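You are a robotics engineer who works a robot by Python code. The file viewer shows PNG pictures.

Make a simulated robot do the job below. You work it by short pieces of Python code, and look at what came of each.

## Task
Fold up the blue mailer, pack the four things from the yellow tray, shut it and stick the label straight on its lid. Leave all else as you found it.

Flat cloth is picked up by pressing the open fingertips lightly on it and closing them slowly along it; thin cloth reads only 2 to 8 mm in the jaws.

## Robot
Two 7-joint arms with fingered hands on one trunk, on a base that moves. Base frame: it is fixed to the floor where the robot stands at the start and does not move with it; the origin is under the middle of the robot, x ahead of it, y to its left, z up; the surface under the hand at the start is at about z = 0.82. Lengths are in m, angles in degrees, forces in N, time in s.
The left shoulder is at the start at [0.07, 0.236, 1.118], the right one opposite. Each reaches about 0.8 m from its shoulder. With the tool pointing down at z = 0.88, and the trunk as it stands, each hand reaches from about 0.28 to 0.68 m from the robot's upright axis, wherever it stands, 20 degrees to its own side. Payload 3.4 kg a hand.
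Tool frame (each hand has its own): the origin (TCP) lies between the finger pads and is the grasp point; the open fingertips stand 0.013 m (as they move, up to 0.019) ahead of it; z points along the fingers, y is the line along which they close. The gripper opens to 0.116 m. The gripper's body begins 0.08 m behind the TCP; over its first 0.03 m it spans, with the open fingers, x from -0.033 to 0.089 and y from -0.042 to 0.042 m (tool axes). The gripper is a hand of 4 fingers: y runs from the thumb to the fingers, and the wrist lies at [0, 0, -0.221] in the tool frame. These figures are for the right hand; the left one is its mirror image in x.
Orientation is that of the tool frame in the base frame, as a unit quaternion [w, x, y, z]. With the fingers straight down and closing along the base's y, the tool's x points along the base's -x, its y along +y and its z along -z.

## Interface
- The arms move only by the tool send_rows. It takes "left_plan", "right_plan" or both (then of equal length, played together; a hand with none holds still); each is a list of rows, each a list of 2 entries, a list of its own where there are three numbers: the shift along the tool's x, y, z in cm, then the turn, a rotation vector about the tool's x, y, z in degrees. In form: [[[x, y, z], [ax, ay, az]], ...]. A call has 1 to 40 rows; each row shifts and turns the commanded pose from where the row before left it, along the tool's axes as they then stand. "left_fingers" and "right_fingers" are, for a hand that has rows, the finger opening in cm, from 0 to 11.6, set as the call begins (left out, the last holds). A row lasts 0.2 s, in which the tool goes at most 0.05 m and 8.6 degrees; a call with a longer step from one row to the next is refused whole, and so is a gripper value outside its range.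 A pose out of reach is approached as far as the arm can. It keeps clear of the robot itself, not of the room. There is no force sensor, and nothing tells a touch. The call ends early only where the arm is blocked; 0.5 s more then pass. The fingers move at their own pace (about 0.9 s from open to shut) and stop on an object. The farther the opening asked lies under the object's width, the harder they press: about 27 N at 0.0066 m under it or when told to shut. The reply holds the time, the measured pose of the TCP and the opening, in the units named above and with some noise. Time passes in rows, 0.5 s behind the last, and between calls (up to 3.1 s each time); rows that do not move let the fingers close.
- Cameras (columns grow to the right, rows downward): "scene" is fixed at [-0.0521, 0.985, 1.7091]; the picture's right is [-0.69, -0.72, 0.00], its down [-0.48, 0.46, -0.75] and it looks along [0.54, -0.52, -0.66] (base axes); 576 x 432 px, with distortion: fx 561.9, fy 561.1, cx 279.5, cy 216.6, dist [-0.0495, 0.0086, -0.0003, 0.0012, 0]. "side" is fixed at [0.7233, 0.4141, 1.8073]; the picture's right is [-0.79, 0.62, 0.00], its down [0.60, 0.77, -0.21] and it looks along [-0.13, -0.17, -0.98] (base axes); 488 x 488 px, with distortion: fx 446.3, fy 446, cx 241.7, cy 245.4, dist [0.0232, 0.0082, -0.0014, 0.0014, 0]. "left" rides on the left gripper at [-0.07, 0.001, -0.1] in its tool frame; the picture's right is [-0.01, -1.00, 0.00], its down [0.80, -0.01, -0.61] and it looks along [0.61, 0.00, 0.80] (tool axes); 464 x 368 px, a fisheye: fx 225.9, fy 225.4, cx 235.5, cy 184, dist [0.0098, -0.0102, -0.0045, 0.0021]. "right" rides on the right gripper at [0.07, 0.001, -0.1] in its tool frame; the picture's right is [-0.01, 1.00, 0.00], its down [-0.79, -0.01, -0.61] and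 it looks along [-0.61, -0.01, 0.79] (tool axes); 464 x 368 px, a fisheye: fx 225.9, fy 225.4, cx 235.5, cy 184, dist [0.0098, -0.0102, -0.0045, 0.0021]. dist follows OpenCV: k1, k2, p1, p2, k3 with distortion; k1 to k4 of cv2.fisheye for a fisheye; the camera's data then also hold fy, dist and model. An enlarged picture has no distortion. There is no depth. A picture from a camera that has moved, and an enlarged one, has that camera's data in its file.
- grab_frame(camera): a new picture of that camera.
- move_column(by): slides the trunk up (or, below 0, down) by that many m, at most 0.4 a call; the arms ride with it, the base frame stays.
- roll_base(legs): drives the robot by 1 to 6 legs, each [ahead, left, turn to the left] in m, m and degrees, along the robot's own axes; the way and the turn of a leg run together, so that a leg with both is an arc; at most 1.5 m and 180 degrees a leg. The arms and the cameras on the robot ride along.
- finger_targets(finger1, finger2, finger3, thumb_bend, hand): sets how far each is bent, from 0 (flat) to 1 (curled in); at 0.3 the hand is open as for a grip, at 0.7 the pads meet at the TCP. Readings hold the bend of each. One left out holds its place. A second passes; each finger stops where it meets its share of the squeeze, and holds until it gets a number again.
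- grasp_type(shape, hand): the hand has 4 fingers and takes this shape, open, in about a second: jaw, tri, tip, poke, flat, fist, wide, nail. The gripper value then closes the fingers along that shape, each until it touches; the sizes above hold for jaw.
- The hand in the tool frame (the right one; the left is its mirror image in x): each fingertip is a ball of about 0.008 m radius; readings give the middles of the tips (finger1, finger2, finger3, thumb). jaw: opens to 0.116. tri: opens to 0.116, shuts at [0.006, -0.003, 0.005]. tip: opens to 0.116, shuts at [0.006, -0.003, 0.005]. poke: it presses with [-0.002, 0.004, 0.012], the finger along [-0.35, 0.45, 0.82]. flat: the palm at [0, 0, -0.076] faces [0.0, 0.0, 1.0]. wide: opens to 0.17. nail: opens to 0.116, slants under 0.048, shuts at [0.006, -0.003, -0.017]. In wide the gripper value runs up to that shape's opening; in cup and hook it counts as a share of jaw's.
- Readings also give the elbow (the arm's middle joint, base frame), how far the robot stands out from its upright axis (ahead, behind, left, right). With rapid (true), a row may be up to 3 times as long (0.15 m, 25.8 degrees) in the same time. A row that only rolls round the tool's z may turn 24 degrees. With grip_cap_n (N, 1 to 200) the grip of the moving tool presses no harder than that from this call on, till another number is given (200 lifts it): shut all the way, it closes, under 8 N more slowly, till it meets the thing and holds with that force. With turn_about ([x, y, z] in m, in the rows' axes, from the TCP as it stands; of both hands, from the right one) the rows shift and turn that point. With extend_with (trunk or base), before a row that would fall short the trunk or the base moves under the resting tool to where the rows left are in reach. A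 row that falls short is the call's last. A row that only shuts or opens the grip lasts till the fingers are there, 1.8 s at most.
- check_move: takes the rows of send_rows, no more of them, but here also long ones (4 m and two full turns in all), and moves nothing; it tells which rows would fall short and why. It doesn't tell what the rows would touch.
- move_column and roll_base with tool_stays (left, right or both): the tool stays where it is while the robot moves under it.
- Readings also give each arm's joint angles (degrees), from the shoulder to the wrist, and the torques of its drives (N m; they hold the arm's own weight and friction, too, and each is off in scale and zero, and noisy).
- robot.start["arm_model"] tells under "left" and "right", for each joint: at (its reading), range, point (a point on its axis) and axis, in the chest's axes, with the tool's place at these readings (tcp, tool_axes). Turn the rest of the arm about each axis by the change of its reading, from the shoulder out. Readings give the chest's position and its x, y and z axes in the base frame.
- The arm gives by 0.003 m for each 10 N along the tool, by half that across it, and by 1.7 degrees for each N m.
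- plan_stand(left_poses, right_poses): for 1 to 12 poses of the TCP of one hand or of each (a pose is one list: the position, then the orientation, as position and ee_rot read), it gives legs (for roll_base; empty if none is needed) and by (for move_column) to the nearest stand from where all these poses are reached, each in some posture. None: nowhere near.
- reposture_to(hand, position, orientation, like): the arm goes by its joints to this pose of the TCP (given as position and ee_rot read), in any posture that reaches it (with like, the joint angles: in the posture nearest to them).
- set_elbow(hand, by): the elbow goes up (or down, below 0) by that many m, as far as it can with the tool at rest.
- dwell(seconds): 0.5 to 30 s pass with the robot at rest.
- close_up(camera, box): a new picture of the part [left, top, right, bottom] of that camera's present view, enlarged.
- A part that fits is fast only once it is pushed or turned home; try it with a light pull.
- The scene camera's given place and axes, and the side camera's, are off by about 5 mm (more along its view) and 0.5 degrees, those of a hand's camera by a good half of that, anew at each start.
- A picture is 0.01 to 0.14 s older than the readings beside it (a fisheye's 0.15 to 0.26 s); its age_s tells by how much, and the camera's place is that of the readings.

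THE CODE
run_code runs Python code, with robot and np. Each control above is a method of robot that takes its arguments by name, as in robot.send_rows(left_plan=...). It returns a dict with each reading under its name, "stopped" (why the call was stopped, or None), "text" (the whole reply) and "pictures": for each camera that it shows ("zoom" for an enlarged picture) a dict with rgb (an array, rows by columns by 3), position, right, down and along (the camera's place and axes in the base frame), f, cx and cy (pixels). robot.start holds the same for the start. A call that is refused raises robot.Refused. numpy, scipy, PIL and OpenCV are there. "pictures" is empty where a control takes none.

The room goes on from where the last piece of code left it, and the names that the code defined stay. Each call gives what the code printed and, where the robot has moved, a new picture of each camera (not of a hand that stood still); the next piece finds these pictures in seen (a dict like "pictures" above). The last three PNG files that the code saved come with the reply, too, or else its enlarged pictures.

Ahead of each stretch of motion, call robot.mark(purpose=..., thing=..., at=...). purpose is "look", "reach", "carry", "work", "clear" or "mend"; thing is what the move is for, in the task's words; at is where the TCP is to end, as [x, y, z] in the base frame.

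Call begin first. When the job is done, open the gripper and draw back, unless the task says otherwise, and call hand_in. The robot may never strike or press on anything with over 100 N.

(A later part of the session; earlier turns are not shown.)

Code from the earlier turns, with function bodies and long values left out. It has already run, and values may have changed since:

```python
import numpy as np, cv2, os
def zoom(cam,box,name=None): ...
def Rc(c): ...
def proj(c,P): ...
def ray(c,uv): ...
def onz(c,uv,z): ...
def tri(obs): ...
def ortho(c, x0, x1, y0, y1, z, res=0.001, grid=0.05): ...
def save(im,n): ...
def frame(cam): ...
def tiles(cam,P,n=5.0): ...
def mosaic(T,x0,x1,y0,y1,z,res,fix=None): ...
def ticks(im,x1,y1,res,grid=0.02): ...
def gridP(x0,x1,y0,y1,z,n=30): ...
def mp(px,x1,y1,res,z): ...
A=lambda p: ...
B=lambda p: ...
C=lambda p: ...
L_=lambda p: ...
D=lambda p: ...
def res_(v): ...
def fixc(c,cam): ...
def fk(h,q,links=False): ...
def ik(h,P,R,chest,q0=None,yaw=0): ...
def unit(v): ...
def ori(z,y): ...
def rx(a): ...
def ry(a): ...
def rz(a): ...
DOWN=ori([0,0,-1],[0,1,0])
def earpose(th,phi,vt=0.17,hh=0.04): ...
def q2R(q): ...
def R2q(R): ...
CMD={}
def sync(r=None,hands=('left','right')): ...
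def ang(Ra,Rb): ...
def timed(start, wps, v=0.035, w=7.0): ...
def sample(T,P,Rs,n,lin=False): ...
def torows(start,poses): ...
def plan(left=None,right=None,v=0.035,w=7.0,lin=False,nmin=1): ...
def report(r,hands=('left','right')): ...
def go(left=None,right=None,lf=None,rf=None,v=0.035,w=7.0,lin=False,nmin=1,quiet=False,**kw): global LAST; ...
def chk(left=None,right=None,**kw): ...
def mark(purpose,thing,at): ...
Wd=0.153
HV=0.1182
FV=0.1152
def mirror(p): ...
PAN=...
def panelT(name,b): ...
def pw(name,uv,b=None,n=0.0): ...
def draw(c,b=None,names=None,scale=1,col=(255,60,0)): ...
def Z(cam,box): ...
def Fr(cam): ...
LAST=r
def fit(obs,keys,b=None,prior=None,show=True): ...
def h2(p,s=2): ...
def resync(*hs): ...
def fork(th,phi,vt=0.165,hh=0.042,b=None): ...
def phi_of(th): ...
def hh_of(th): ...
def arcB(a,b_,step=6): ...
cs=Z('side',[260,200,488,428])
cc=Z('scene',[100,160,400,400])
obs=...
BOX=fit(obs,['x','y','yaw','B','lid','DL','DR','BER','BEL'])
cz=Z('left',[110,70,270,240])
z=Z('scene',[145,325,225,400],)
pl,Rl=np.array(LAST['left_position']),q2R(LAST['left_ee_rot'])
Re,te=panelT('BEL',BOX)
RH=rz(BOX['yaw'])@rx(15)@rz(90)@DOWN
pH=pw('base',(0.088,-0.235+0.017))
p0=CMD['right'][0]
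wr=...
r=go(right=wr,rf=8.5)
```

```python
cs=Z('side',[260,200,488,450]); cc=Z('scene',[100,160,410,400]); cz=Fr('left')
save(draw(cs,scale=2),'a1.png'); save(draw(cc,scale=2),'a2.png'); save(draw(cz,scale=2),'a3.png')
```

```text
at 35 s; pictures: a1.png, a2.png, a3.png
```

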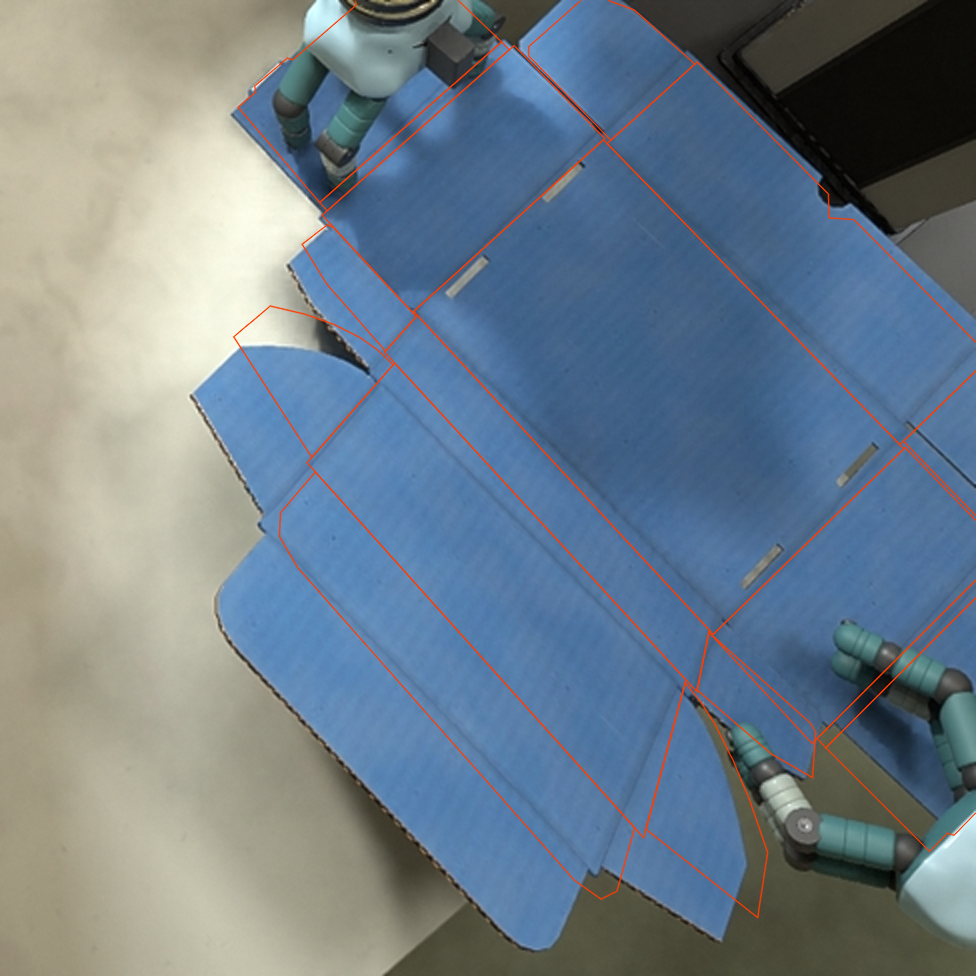

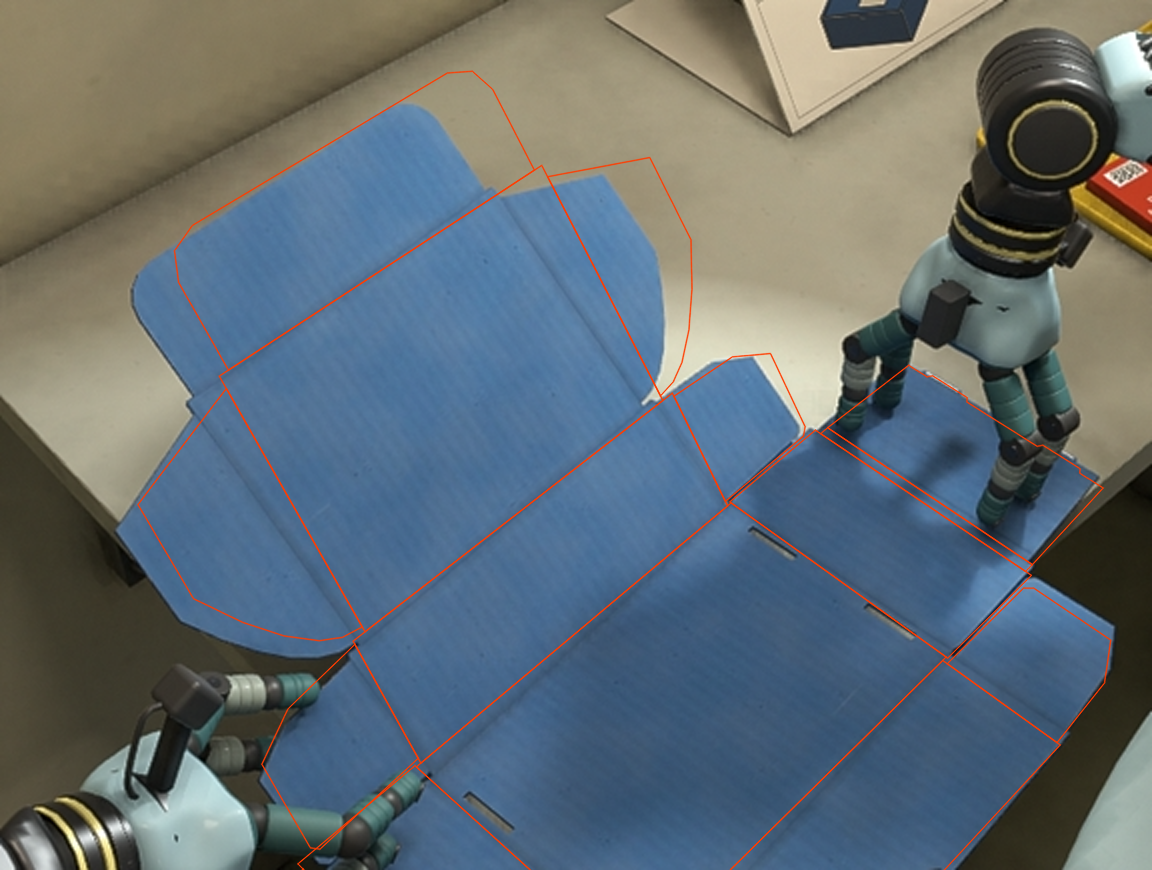

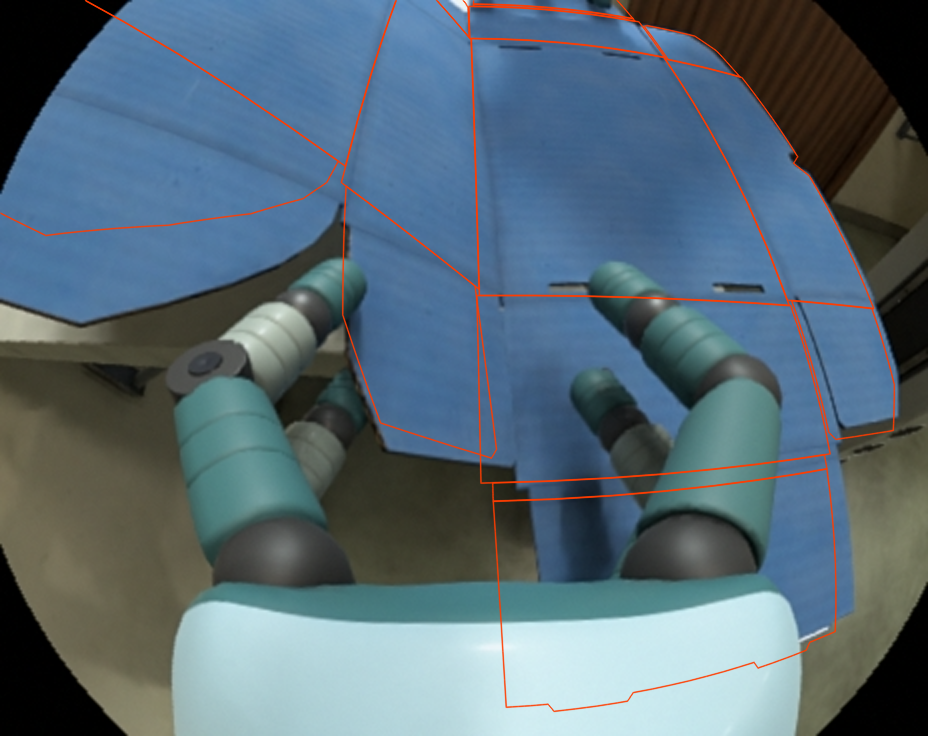

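```python
obs=[(cc,'lid',(0.377,0.1075),h2((187,402))),(cc,'lid',(0.377,-0.1075),h2((491,187))),(cc,'DL',(0.347,0.1725),h2((117,530))),(cc,'DR',(0.347,-0.1725),h2((604,175))),(cc,'BER',(Wd+0.057,-0.187),h2((751,357))),
(cs,'DR',(0.347,-0.1725),h2((191,397))),(cs,'lid',(0.377,-0.1075),h2((258,526))),(cs,'lid',(0.377,0.1075),h2((593,874))),(cs,'BER',(Wd+0.057,-0.187),h2((287,267))),(cs,'BEL',(Wd+0.057,0.187),h2((805,779))),(cc,'BEL',(Wd+0.057,0.187),h2((259,782))),(cs,'DL',(0.347,0.1725),h2((721,940))),
(cs,'IR',(0.147,-0.2724),h2((231,115))),(cs,'base',(0.153,HV),h2((723,624))),(cs,'base',(0.0,HV),h2((909,424))),(cs,'base',(0.0,-HV),h2((603,133))),(cc,'base',(0.153,HV),h2((429,776))),(cc,'OR',(-0.001,-0.1932),h2((1029,565)))]
BOX['B']=43
BOX=fit(obs,['x','y','yaw','B','lid','DL','DR','BER','BEL'])
def tipsW(h):
    p,R=np.array(LAST[h+'_position']),q2R(LAST[h+'_ee_rot']); return np.array([p+R@np.array(t) for t in LAST[h+'_fingertips']])
def inpanel(name,P,b=None):
    R,t=panelT(name,b or BOX); return (np.array(P)-t)@R
print(inpanel('BEL',tipsW('left')))
cz=Z('left',[120,100,260,260])
save(draw(cz,scale=2,names=['B','BEL','OL','base','DL']),'a1.png')
z=Z('scene',[140,325,220,400],) ; save(z['rgb'],'a2.png'); save(draw(cs,scale=2),'a3.png')
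```

```text
{'x': 0.2979, 'y': 0.5485, 'yaw': 5.5, 'B': 47.3, 'lid': -8.1, 'DL': 0.6, 'DR': -0.7, 'BER': -4.6, 'BEL': -2.0} res [-0.3, 0.8, 0.8, 0.5, -0.3, -0.2, -0.7, -0.2, -0.5, -0.8, -0.4, -1.0, -0.6, -0.6, 0.8, 1.3, -0.5, -0.8, 0.3, 0.4, -0.0, -1.5, 0.3, 0.5, -0.1, -0.3, 1.9, -1.0, -0.4, 2.2, -3.3, -0.5, -0.2, 1.8, 1.8, 0.6]
[[ 0.2328  0.1478  0.0019]
 [ 0.2093  0.1676 -0.0202]
 [ 0.1583  0.1703  0.0357]
 [ 0.1807  0.1518  0.0566]]
at 35 s; pictures: a1.png, a2.png, a3.png
```

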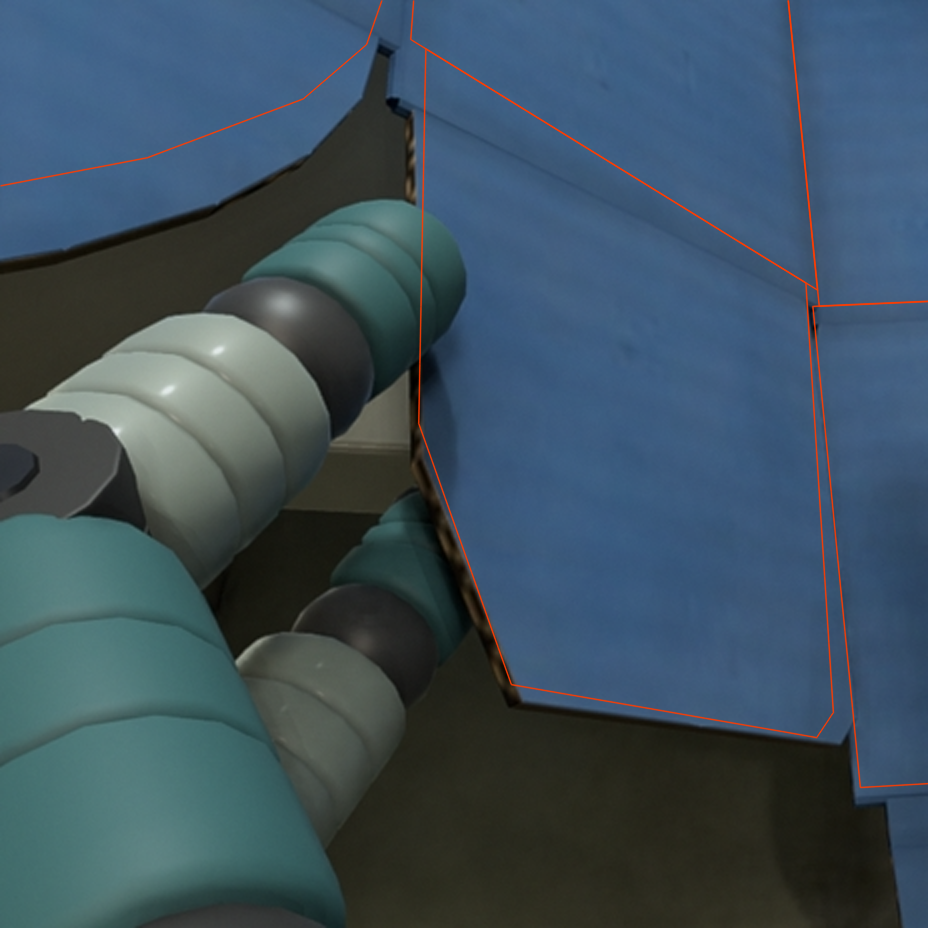

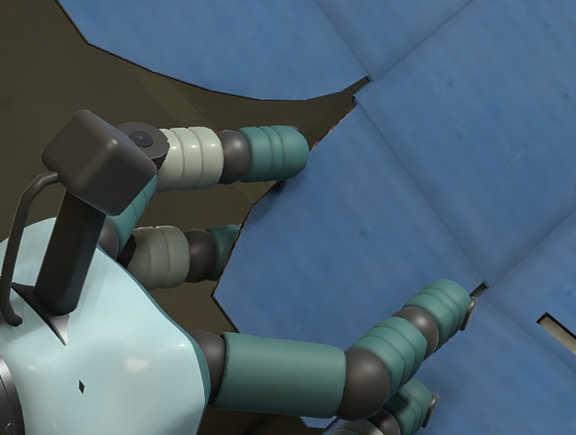

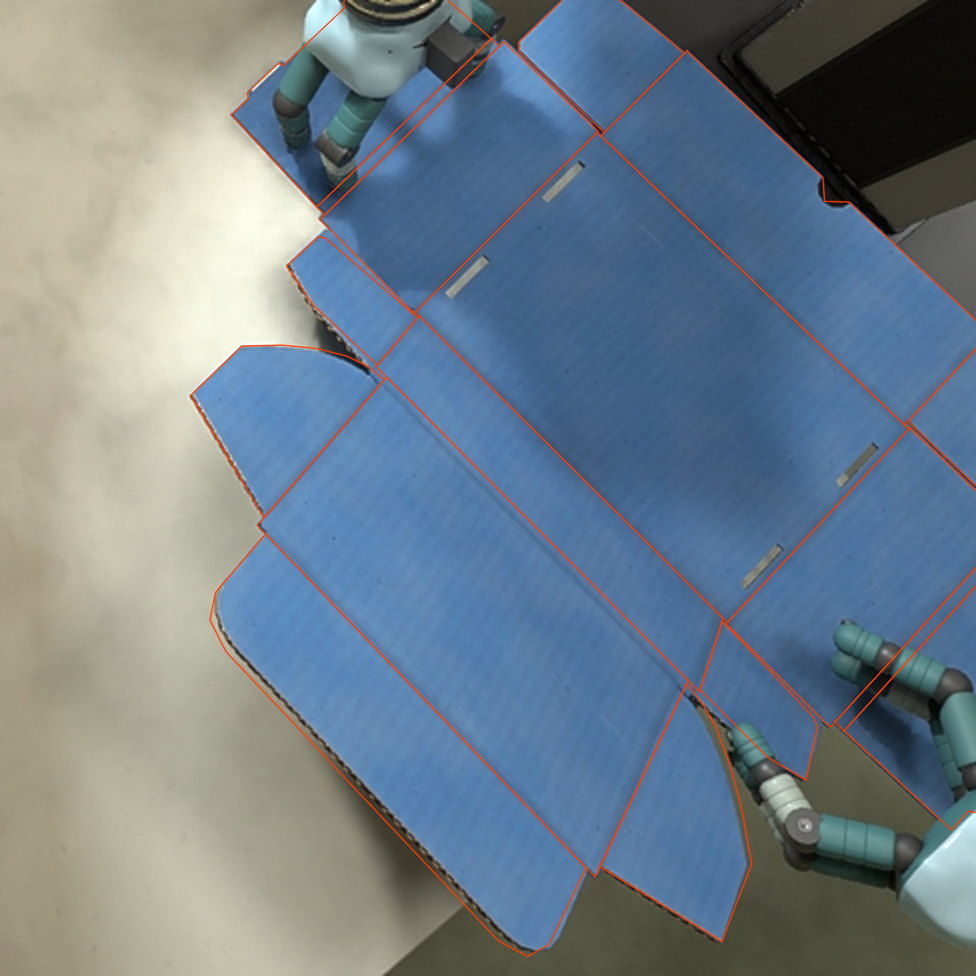

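```python
BOX.update(B=44,lid=-3,BER=0,BEL=0,DL=0,DR=0,x=0.2975,y=0.5495,yaw=5.3)
resync('left')
def phi_of(th): return np.interp(th,[40,90,135],[16,28,36])
def hh_of(th): return np.interp(th,[40,90,135],[0.043,0.045,0.049])
def arcB(a,b_,step=6,vt=0.163):
    n=int(np.ceil(abs(b_-a)/step)); return [fork(t,phi_of(t),vt,hh_of(t)) for t in np.linspace(a,b_,n+1)[1:]]
p0,R0=CMD['left']
wl=[(p0+[-0.002,0.05,0.006],R0,0.02),fork(62,20,0.218,0.046),fork(44,16,0.205,0.043)+(0.02,),fork(44,16,0.163,0.043)+(0.018,)]
chk(left=wl+arcB(44,143))
mark('reach','blue mailer back wall',wl[-1][0])
r=go(left=wl,lf=4.5)
save(draw(Fr('left'),scale=2,names=['B','BEL','OL','base','DL']),'a1.png')
```

```text
27 every row is in reach
left fingertips at the last pose, as now bent (base frame): [[0.412, 0.706, 0.889], [0.434, 0.731, 0.87], [0.388, 0.727, 0.809], [0.367, 0.703, 0.827]]
rows 12
t 38.6 stopped None
  left [0.4676 0.7282 0.851 ] err mm [ 2.  -0.6 -0.4] deg [-0.   0.1 -0.3] open 0.044 q [27, 30, -15, 67, 112, -95, 46]
  right [0.4009 0.3399 0.8408] err mm [-1.6 -1.7  4.3] deg [-0.2  0.4 -0.1] open 0.084 q [81, 68, -92, 114, 94, -73, -140]
at 39 s; pictures: scene, left, side, a1.png
```

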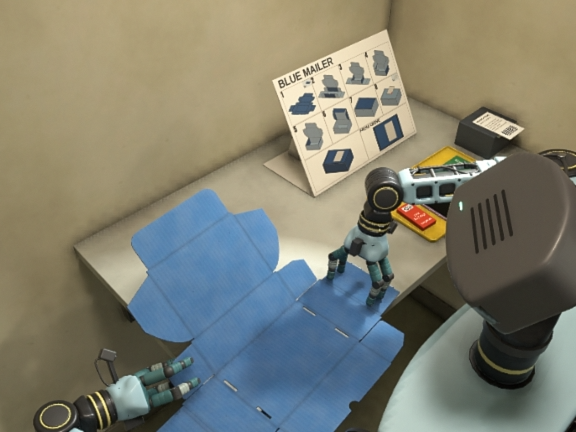

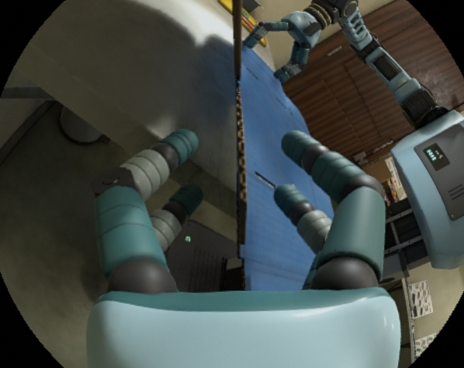

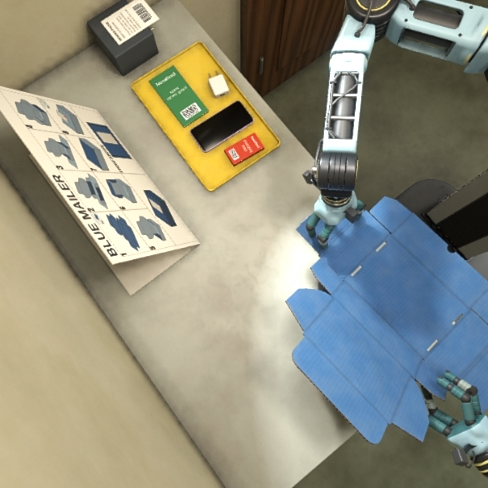

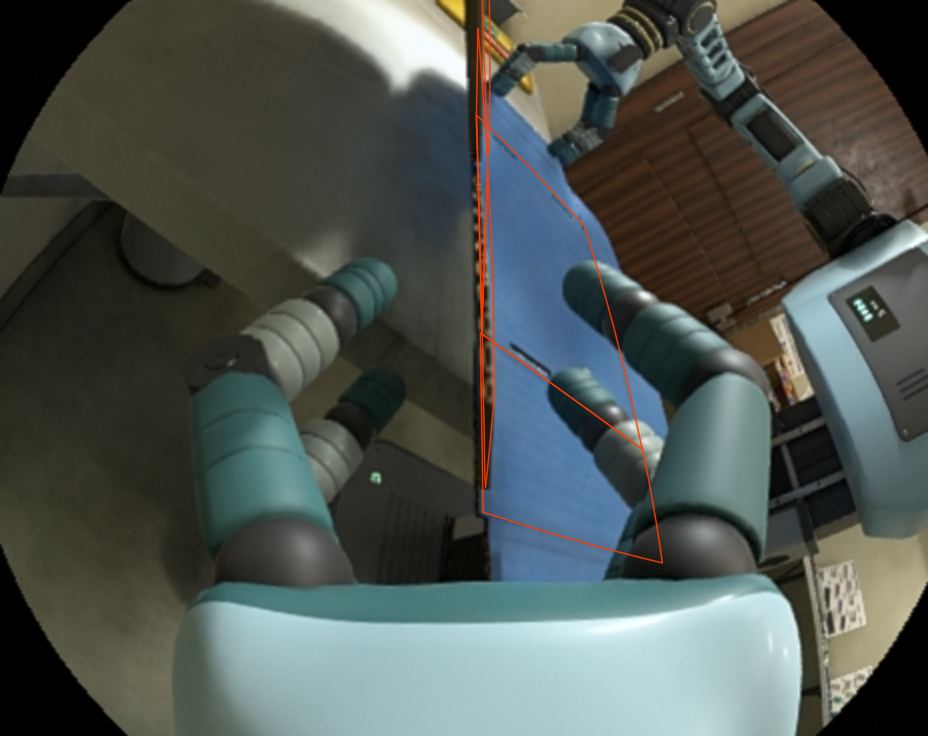

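```python
mark('work','blue mailer back wall',fork(143,36,0.163,0.049)[0])
r=go(left=[CMD['left']],lf=0.1,nmin=3,quiet=True)
r=go(left=arcB(44,143),w=5.5)
print(r['left_fingertips'],r['left_joint torques'])
BOX.update(B=139,lid=2)
cs=Z('side',[280,150,488,400]); cc=Z('scene',[120,200,420,425])
save(draw(cs,scale=2),'a1.png'); save(draw(cc,scale=2),'a2.png')
```

```text
rows 19
t 45.5 stopped None
  left [0.3977 0.7224 0.8544] err mm [1.9 0.1 3.4] deg [-0.3  0.  -0.6] open 0.0001 q [-25, 33, 6, 128, 85, -50, -24]
  right [0.4023 0.3398 0.8406] err mm [-0.2 -1.8  4.1] deg [-0.4 -0.   0.1] open 0.0858 q [83, 68, -94, 114, 95, -72, -140]
[[-0.0188, 0.0097, 0.0051], [0.0192, 0.0071, 0.003], [0.019, -0.0074, 0.0041], [-0.0195, -0.0029, 0.003]] [-1.8, 5.27, -0.46, 2.14, -1.14, -1.51, -0.3]
at 46 s; pictures: scene, left, side, a1.png, a2.png
```

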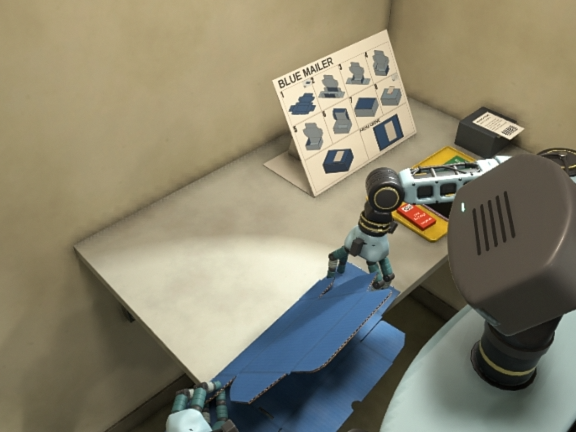

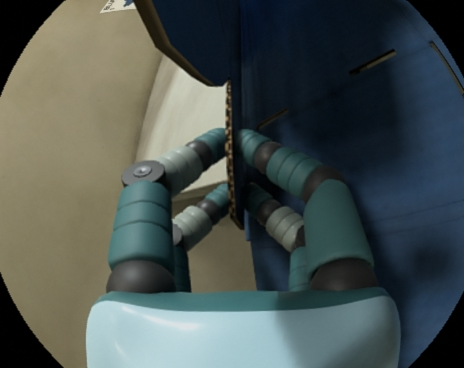

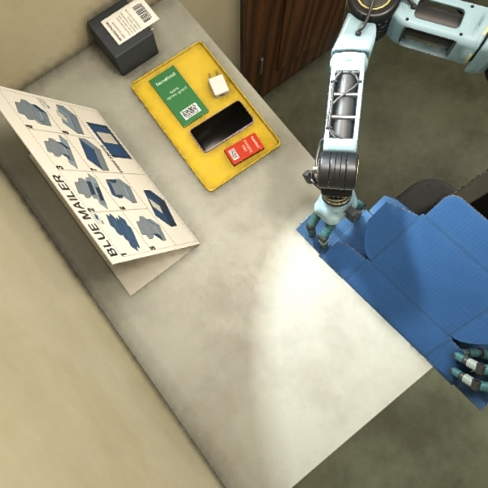

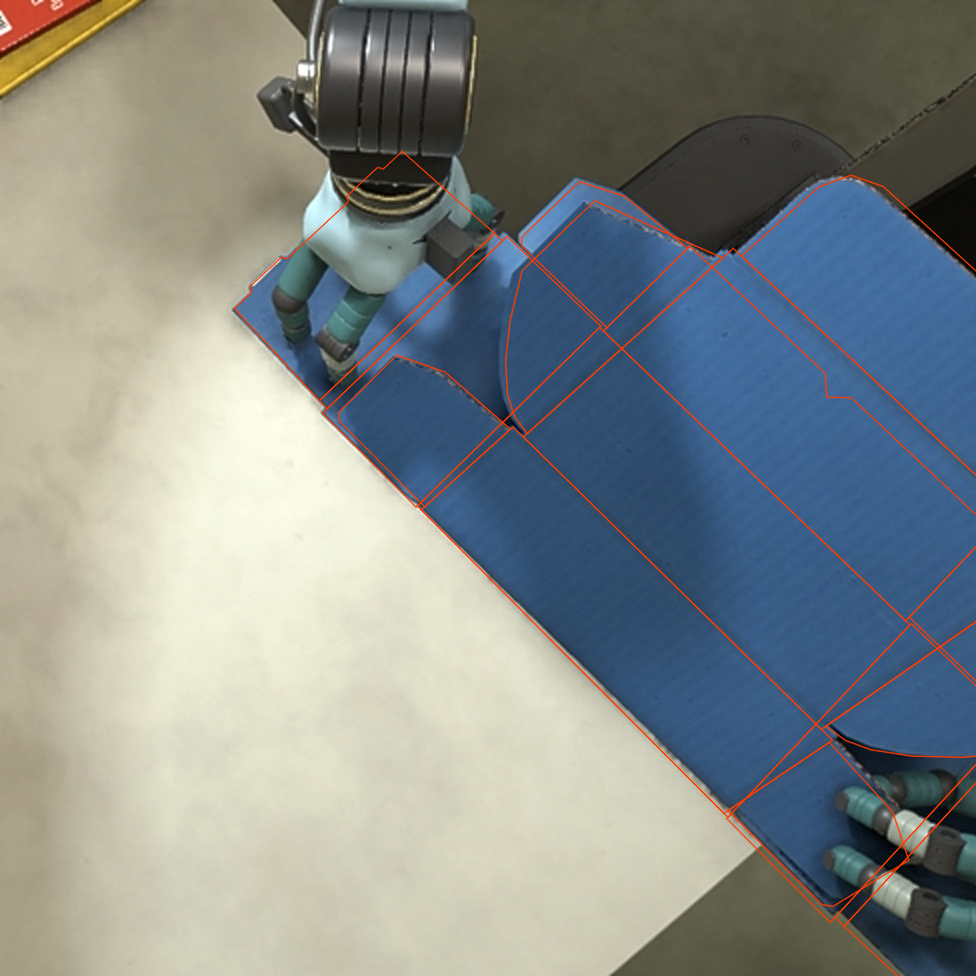

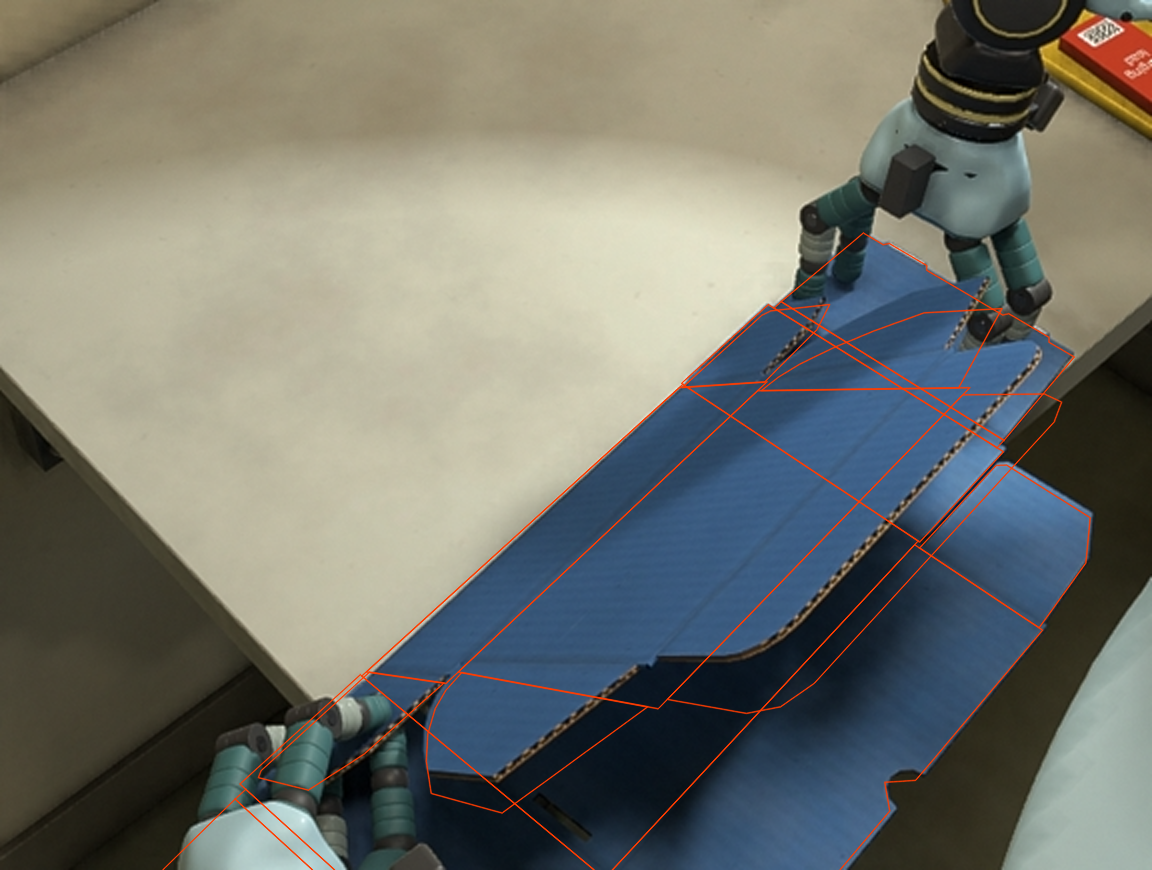

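```python
obs=[(cc,'lid',(0.377,0.1075),h2((651,664))),(cc,'DL',(0.347,0.1725),h2((494,779))),(cc,'DR',(0.347,-0.1725),h2((988,279))),(cc,'BER',(Wd+0.057,-0.187),h2((824,298))),(cs,'DR',(0.347,-0.1725),h2((585,204))),(cs,'BER',(Wd+0.057,-0.187),h2((396,358))),(cs,'lid',(0.377,-0.1075),h2((722,254)))]
b=fit(obs,['B','lid'])
mark('work','blue mailer back wall',fork(75,25)[0])
r=go(left=arcB(143,112),w=5.5,quiet=True)
r=go(left=arcB(112,75),w=5.5,lf=5.0)
print(r['left_fingertips'],r['left_joint torques'])
BOX.update(B=70,lid=0)
cs=Z('side',[260,200,488,450]); cc=Z('scene',[100,160,410,400])
save(draw(cs,scale=2),'a1.png'); save(draw(cc,scale=2),'a2.png')
```

```text
{'B': 135.0, 'lid': 0.8} res [-8.6, 3.0, -6.8, 0.3, -1.3, 0.6, 0.7, -0.1, 1.2, 1.4, -1.0, -0.6, 2.5, 1.3]
rows 7
t 49.1 stopped None
  left [0.4483 0.7232 0.863 ] err mm [ 2.1 -3.8 -1.4] deg [ 0.3 -0.3 -0.4] open 0.0501 q [18, 37, -13, 90, 104, -86, 30]
  right [0.4021 0.3398 0.8406] err mm [-0.4 -1.8  4.1] deg [-0.4  0.   0.2] open 0.0854 q [83, 69, -94, 114, 95, -72, -140]
[[-0.0194, 0.0329, 0.0039], [0.0189, 0.0335, 0.005], [0.0186, -0.0333, 0.0043], [-0.0188, -0.0334, 0.0045]] [9.77, 4.28, 3.54, 4.41, 0.76, 0.17, 0.05]
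at 49 s; pictures: scene, left, side, a1.png, a2.png
```

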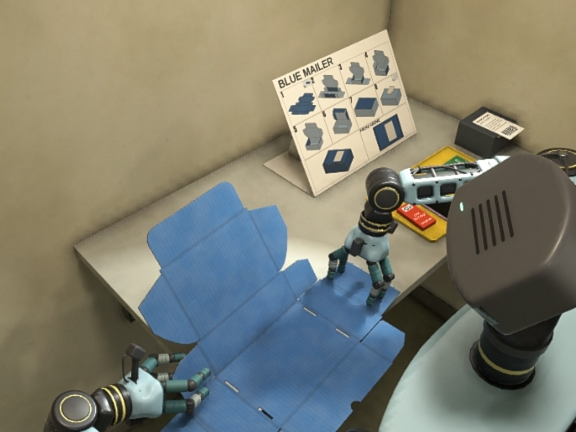

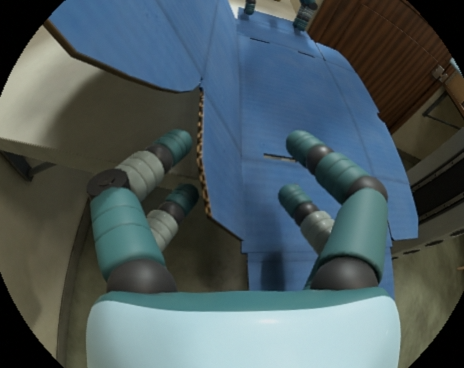

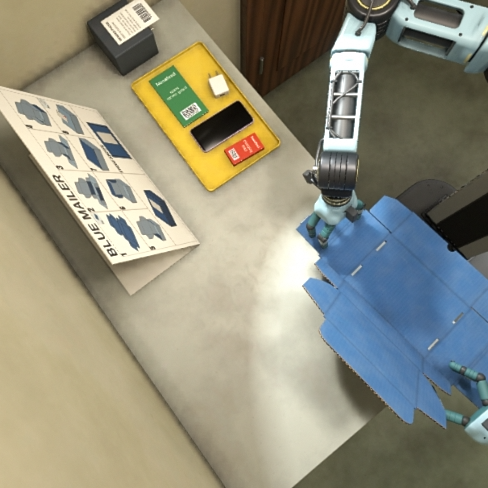

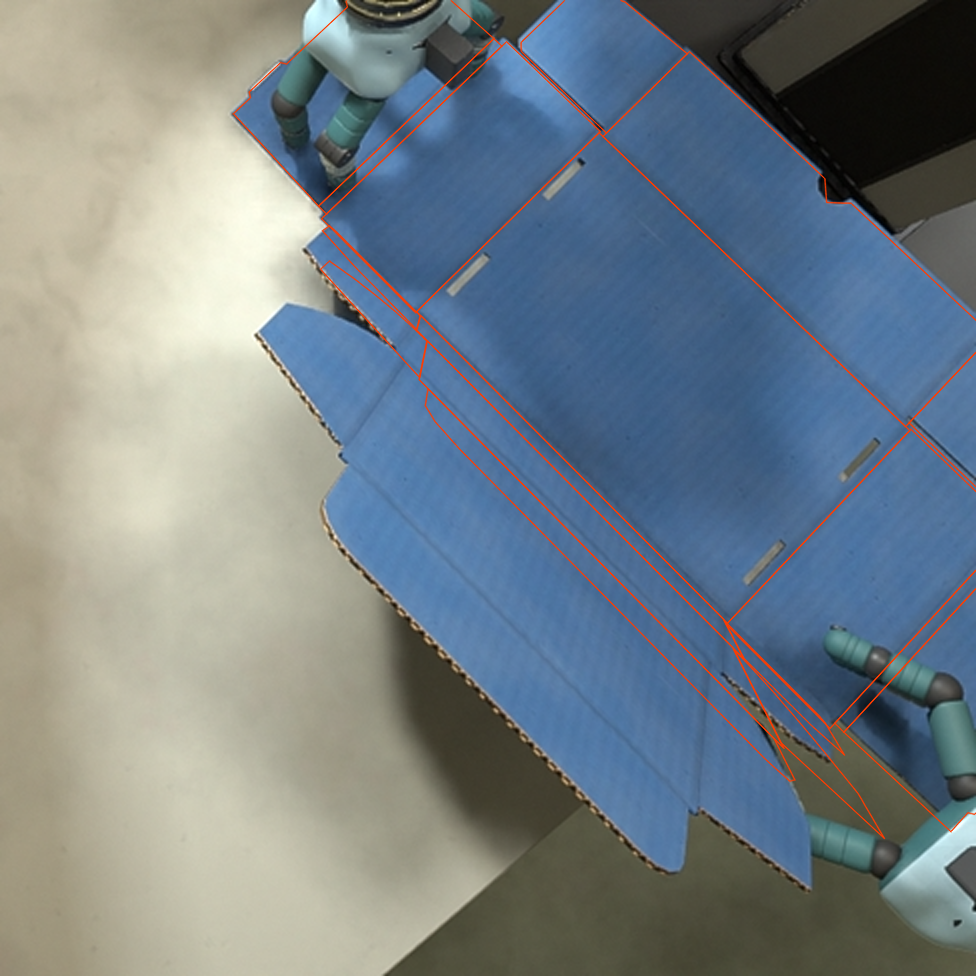

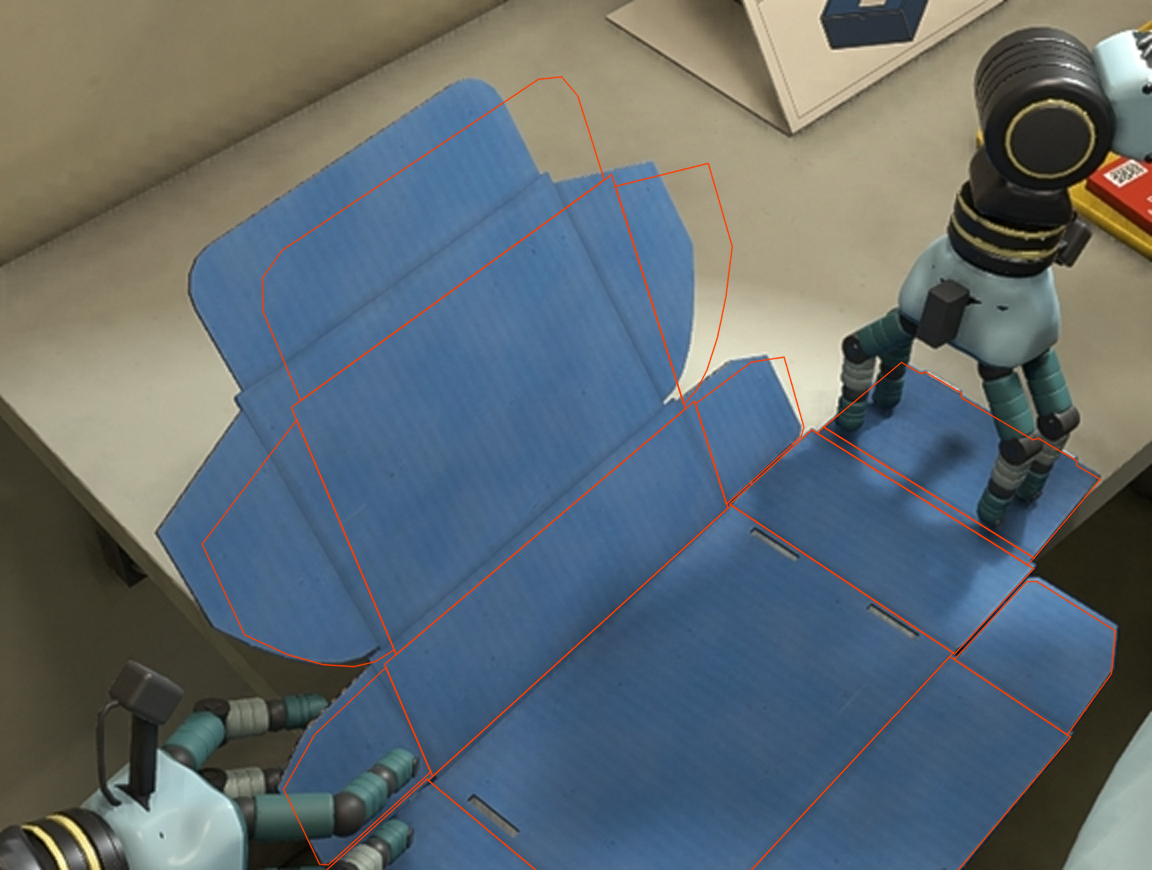

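```python
obs=[(cc,'lid',(0.377,0.1075),h2((236,398))),(cc,'lid',(0.377,-0.1075),h2((548,173))),(cc,'DL',(0.347,0.1725),h2((156,534))),(cc,'DR',(0.347,-0.1725),h2((653,162))),(cc,'BER',(Wd+0.057,-0.187),h2((767,356))),
(cs,'DR',(0.347,-0.1725),h2((256,336))),(cs,'lid',(0.377,-0.1075),h2((340,457))),(cs,'lid',(0.377,0.1075),h2((694,813))),(cs,'BER',(Wd+0.057,-0.187),h2((304,250))),(cs,'BEL',(Wd+0.057,0.187),h2((829,762))),(cs,'DL',(0.347,0.1725),h2((810,890))),
(cs,'IR',(0.147,-0.2724),h2((232,114))),(cs,'base',(0.153,HV),h2((728,623))),(cs,'base',(0.0,HV),h2((912,420))),(cs,'base',(0.0,-HV),h2((603,130))),(cc,'base',(0.153,HV),h2((432,780)))]
BOX['B']=58; BOX=fit(obs,['x','y','yaw','B'])
def pushB(th,phi,psi,e=0.066,v=0.098,gap=0.0):
    b=dict(BOX); b['B']=th; R,t=panelT('B',b); ee,vv,n=R.T; f,s=np.radians([phi,psi])
    z=-(np.cos(s)*(np.cos(f)*vv+np.sin(f)*ee)-np.sin(s)*n)
    Rt=ori(z,np.cross(z,n))
    return pw('B',(Wd+e,v),b,-(0.009+gap))-Rt@np.array([0.019,0,0.005]),Rt
def pB(th,gap=0.0,v=0.098): return pushB(th,np.interp(th,[57,100,175],[28,22,12]),np.interp(th,[57,120,175],[11,14,25]),0.065,v,gap)
resync('left')
p0,R0=CMD['left']; B0=BOX['B']
w1=(p0+[-0.003,0.048,0.008],R0,0.02)
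pa,Ra=pushB(B0,18,4,0.062,0.218,0.008); pb,Rb=pushB(B0,24,8,0.066,0.16,0.009)
wl=[w1,(pa,Ra),(pb,Rb,0.025),pB(B0,0.006)+(0.025,)]
arc=[pB(t) for t in np.arange(B0+4,176,6)]
chk(left=wl+arc)
q=LAST['left_joint angles']; ch=np.array(LAST['chest position'])
for p in wl+arc[::4]:
    q,e1,e2=ik('left',p[0],p[1],ch,q); print(p[0],np.round(q),round(e1,1))
```

```text
{'x': 0.2953, 'y': 0.5474, 'yaw': 5.9, 'B': 56.6} res [-0.6, -0.1, -0.3, -0.5, 0.2, -1.0, -0.9, -0.5, 0.2, -0.7, -0.3, -0.8, -0.3, -0.9, 1.3, 1.2, 0.8, -1.6, 0.2, 0.9, 0.1, 0.8, 0.0, -0.2, 1.7, -2.7, -0.5, 1.5, -2.7, -0.6, 0.6, 2.0]
40 every row is in reach
left fingertips at the last pose, as now bent (base frame): [[0.413, 0.652, 0.868], [0.405, 0.666, 0.834], [0.342, 0.646, 0.84], [0.351, 0.631, 0.874]]
[0.4453 0.7712 0.871 ] [ 21.  48. -19.  86. 117. -84.  24.] 0.0
[0.4893 0.7903 0.8542] [ 44.  38. -37.  47. 127. -99. 113.] 0.0
[0.4985 0.7315 0.8567] [ 51.  31. -44.  43. 124. -99. 115.] 0.0
[0.5019 0.6686 0.8572] [ 55.  22. -47.  39. 122. -98. 118.] 0.0
[0.494  0.6677 0.8646] [ 52.  27. -47.  50. 123. -94. 119.] 0.0
[0.4717 0.6651 0.8839] [ 40.  38. -39.  78. 117. -81. 110.] 0.0
[0.4436 0.6618 0.8924] [ 26.  43. -29.  98. 110. -72.  96.] 0.0
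[0.4147 0.6578 0.8886] [ 14.  44. -21. 110. 103. -65.  78.] 0.0
[0.39   0.6536 0.8733] [  3.  47. -18. 119.  97. -58.  58.] 0.0
at 49 s; pictures: scene, side
```

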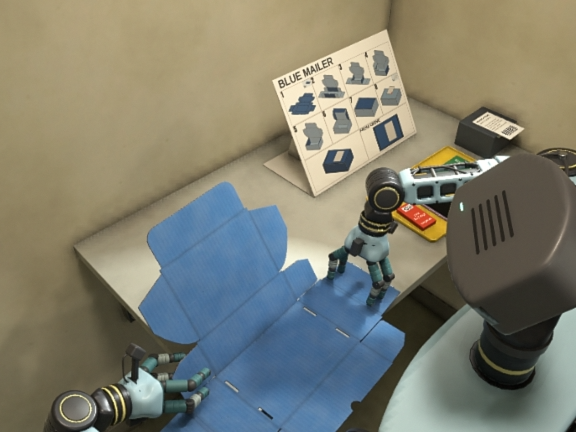

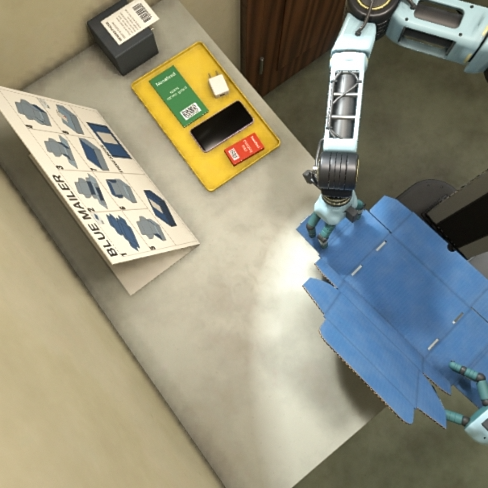

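```python
def handsph(h,op):
    m=1 if h=='right' else -1; S=[]
    ky=np.interp(op,[0,0.025,0.05,0.085,0.116],[0.032,0.04,0.046,0.054,0.05]); ty=op/2+0.008
    for nm,(sx,sy) in dict(f1=(1,1),f2=(-1,1),f3=(-1,-1),th=(1,-1)).items():
        b=np.array([m*sx*0.019,sy*0.026,-0.085]); k=np.array([m*sx*0.019,sy*ky,-0.043]); t=np.array([m*sx*0.019,sy*ty,0.005])
        S.append((nm+'tip',t,0.008))
        for a in(0.2,0.4,0.6,0.8): S.append((nm+'mid',t+(k-t)*a,0.0085+0.002*a))
        S.append((nm+'kn',k,0.012))
        for a in(0.33,0.66,1): S.append((nm+'prox',k+(b-k)*a,0.011))
    for x in(-0.018,0,0.018):
        for y in(-0.027,0,0.027):
            for z in(-0.091,-0.108): S.append(('palm',np.array([x,y,z]),0.015))
    for z in(-0.135,-0.16): S.append(('wrist',np.array([0,0,z]),0.033))
    S.append(('hub',np.array([0,0,-0.221]),0.055))
    S.append(('cam',np.array([m*0.078,0,-0.107]),0.016)); S.append(('cam',np.array([m*0.05,0,-0.105]),0.009))
    S.append(('box',np.array([-m*0.04,0,-0.096]),0.011)); S.append(('box',np.array([-m*0.04,0,-0.11]),0.011))
    return [s[0] for s in S],np.array([s[1] for s in S]),np.array([s[2] for s in S])
def polydist(Q,poly):
    poly=np.array(poly); a=poly; b=np.roll(poly,-1,0); p=Q[:,None,:2]
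    t=np.clip(((p-a)*(b-a)).sum(-1)/((b-a)**2).sum(-1),0,1); d=np.linalg.norm(p-(a+t[...,None]*(b-a)),axis=-1).min(1)
    ins=np.array([cv2.pointPolygonTest(poly.astype(np.float32)*1000,(float(q[0]*1000),float(q[1]*1000)),False)>=0 for q in Q])
    return np.hypot(np.where(ins,0,d),Q[:,2])
def clear(h,pose,op,b=None,thr=0.006,extra=None):
    nm,C,r=handsph(h,op); C=pose[0]+C@pose[1].T; out=[]
    for k in PAN:
        d=polydist(inpanel(k,C,b),PAN[k][2])-r-0.001; i=d.argmin()
        if d[i]<thr: out.append('%s/%s %.0f'%(k,nm[i],d[i]*1000))
    lo=np.array([0.329,-0.385,0.785]); hi=np.array([0.925,0.705,0.8203])
    for name,(lo,hi) in dict(table=(lo,hi),**(extra or {})).items():
        d=np.linalg.norm(np.maximum(np.maximum(lo-C,C-hi),0),axis=1)-r; i=d.argmin()
        if d[i]<thr: out.append('%s/%s %.0f'%(name,nm[i],d[i]*1000))
    return out
def W(**k): b=dict(BOX); b.update(k); return b
PS,_,n=plan(left=wl)
for i,p in enumerate(PS['left']): print(i,clear('left',p,max(0,0.05-0.026*max(0,i-2))))
for t in range(60,180,15): print(t,clear('left',pB(t),0,W(B=t)),clear('right',(np.array(LAST['right_position']),RH),0.085,W(B=t)))
```

```text
0 []
1 []
2 []
3 []
4 []
5 []
6 []
7 []
8 []
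9 []
10 []
11 []
12 []
13 []
14 []
15 []
16 []
17 []
18 []
19 []
20 []
21 []
22 ['table/f1mid 5']
60 ['B/f3tip -0', 'lid/f3tip 0', 'BEL/f2mid 1', 'DL/f3mid 2'] ['IR/f1tip 0', 'table/f1tip 3']
75 ['B/f3tip -0', 'lid/f3tip 0', 'BEL/f2mid 2', 'DL/f3mid 3'] ['IR/f1tip 0', 'table/f1tip 3']
90 ['B/f2tip -0', 'lid/f3tip 0', 'BEL/f2mid 2', 'DL/f3mid 3'] ['IR/f1tip 0', 'table/f1tip 3']
105 ['B/f3tip 0', 'lid/f3tip 0', 'BEL/f2mid 2', 'DL/f3mid 3'] ['IR/f1tip 0', 'table/f1tip 3']
120 ['B/f3tip 0', 'lid/f3tip 0', 'BEL/f2mid 2', 'DL/f3mid 2'] ['BER/f3tip 5', 'IR/f1tip 0', 'table/f1tip 3']
135 ['B/f2tip 0', 'lid/f3tip 0', 'BEL/f2mid 3', 'DL/f3mid 3'] ['BER/f3tip 5', 'IR/f1tip 0', 'table/f1tip 3']
150 ['B/f3tip 0', 'lid/f3tip 0', 'BEL/f2mid 3', 'DL/f3mid 3'] ['IR/f1tip 0', 'table/f1tip 3']
165 ['B/f2tip 0', 'lid/f3tip 0', 'BEL/f2mid 4', 'DL/f3mid 3'] ['IR/f1tip 0', 'table/f1tip 3']
at 49 s; pictures: none, as the robot has not moved
```

```python
mark('reach','blue mailer back wall',wl[-1][0])
pr=CMD['right'][0]+[0,0,-0.002]
r=go(left=wl[:2],right=[(pr,RH)],quiet=True)
r=go(left=wl[2:],lf=0.0)
print(r['left_joint torques'],r['right_joint torques'],r['right_fingertips'])
mark('work','blue mailer back wall',pB(174)[0])
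r=go(left=[pB(t) for t in np.linspace(B0+3,140,15)],w=5.5)
print(r['left_joint torques'],r['left_fingertips'])
cs=Z('side',[280,150,488,400]); cc=Z('scene',[120,200,420,425])
save(draw(cs,W(B=140),scale=2),'a1.png'); save(draw(cc,W(B=140),scale=2),'a2.png')
```

```text
rows 5
t 54.7 stopped None
  left [0.5012 0.6706 0.857 ] err mm [-0.7  2.  -0.2] deg [ 0.6 -0.  -0.2] open 0.0075 q [51, 20, -33, 42, 108, -102, 121]
  right [0.4021 0.3399 0.8404] err mm [-0.4 -1.7  5.9] deg [-0.5 -0.1 -0.1] open 0.0849 q [83, 69, -94, 114, 94, -72, -140]
[12.57, 0.35, 2.06, 4.37, 0.46, 0.17, 0.01] [3.53, 0.58, 0.6, -0.9, -0.38, 0.07, 0.1] [[0.0188, 0.0509, 0.0041], [-0.0188, 0.0496, 0.0057], [-0.0188, -0.0509, 0.0056], [0.0194, -0.0512, 0.0056]]
rows 15
t 58.4 stopped None
  left [0.4076 0.6578 0.8858] err mm [1.2 1.3 0.8] deg [ 0.1 -0.3  0. ] open 0.0003 q [8, 42, -15, 115, 98, -67, 74]
  right [0.402  0.3401 0.8404] err mm [-0.5 -1.5  5.9] deg [-0.5  0.   0.4] open 0.0847 q [83, 69, -94, 114, 95, -72, -140]
[4.21, 5.35, 1.68, 3.78, -0.08, -0.86, -0.05] [[-0.0194, 0.0062, 0.0035], [0.0189, 0.0051, 0.0043], [0.0191, -0.0051, 0.0045], [-0.0189, -0.0052, 0.0046]]
at 59 s; pictures: scene, left, side, a1.png, a2.png
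```

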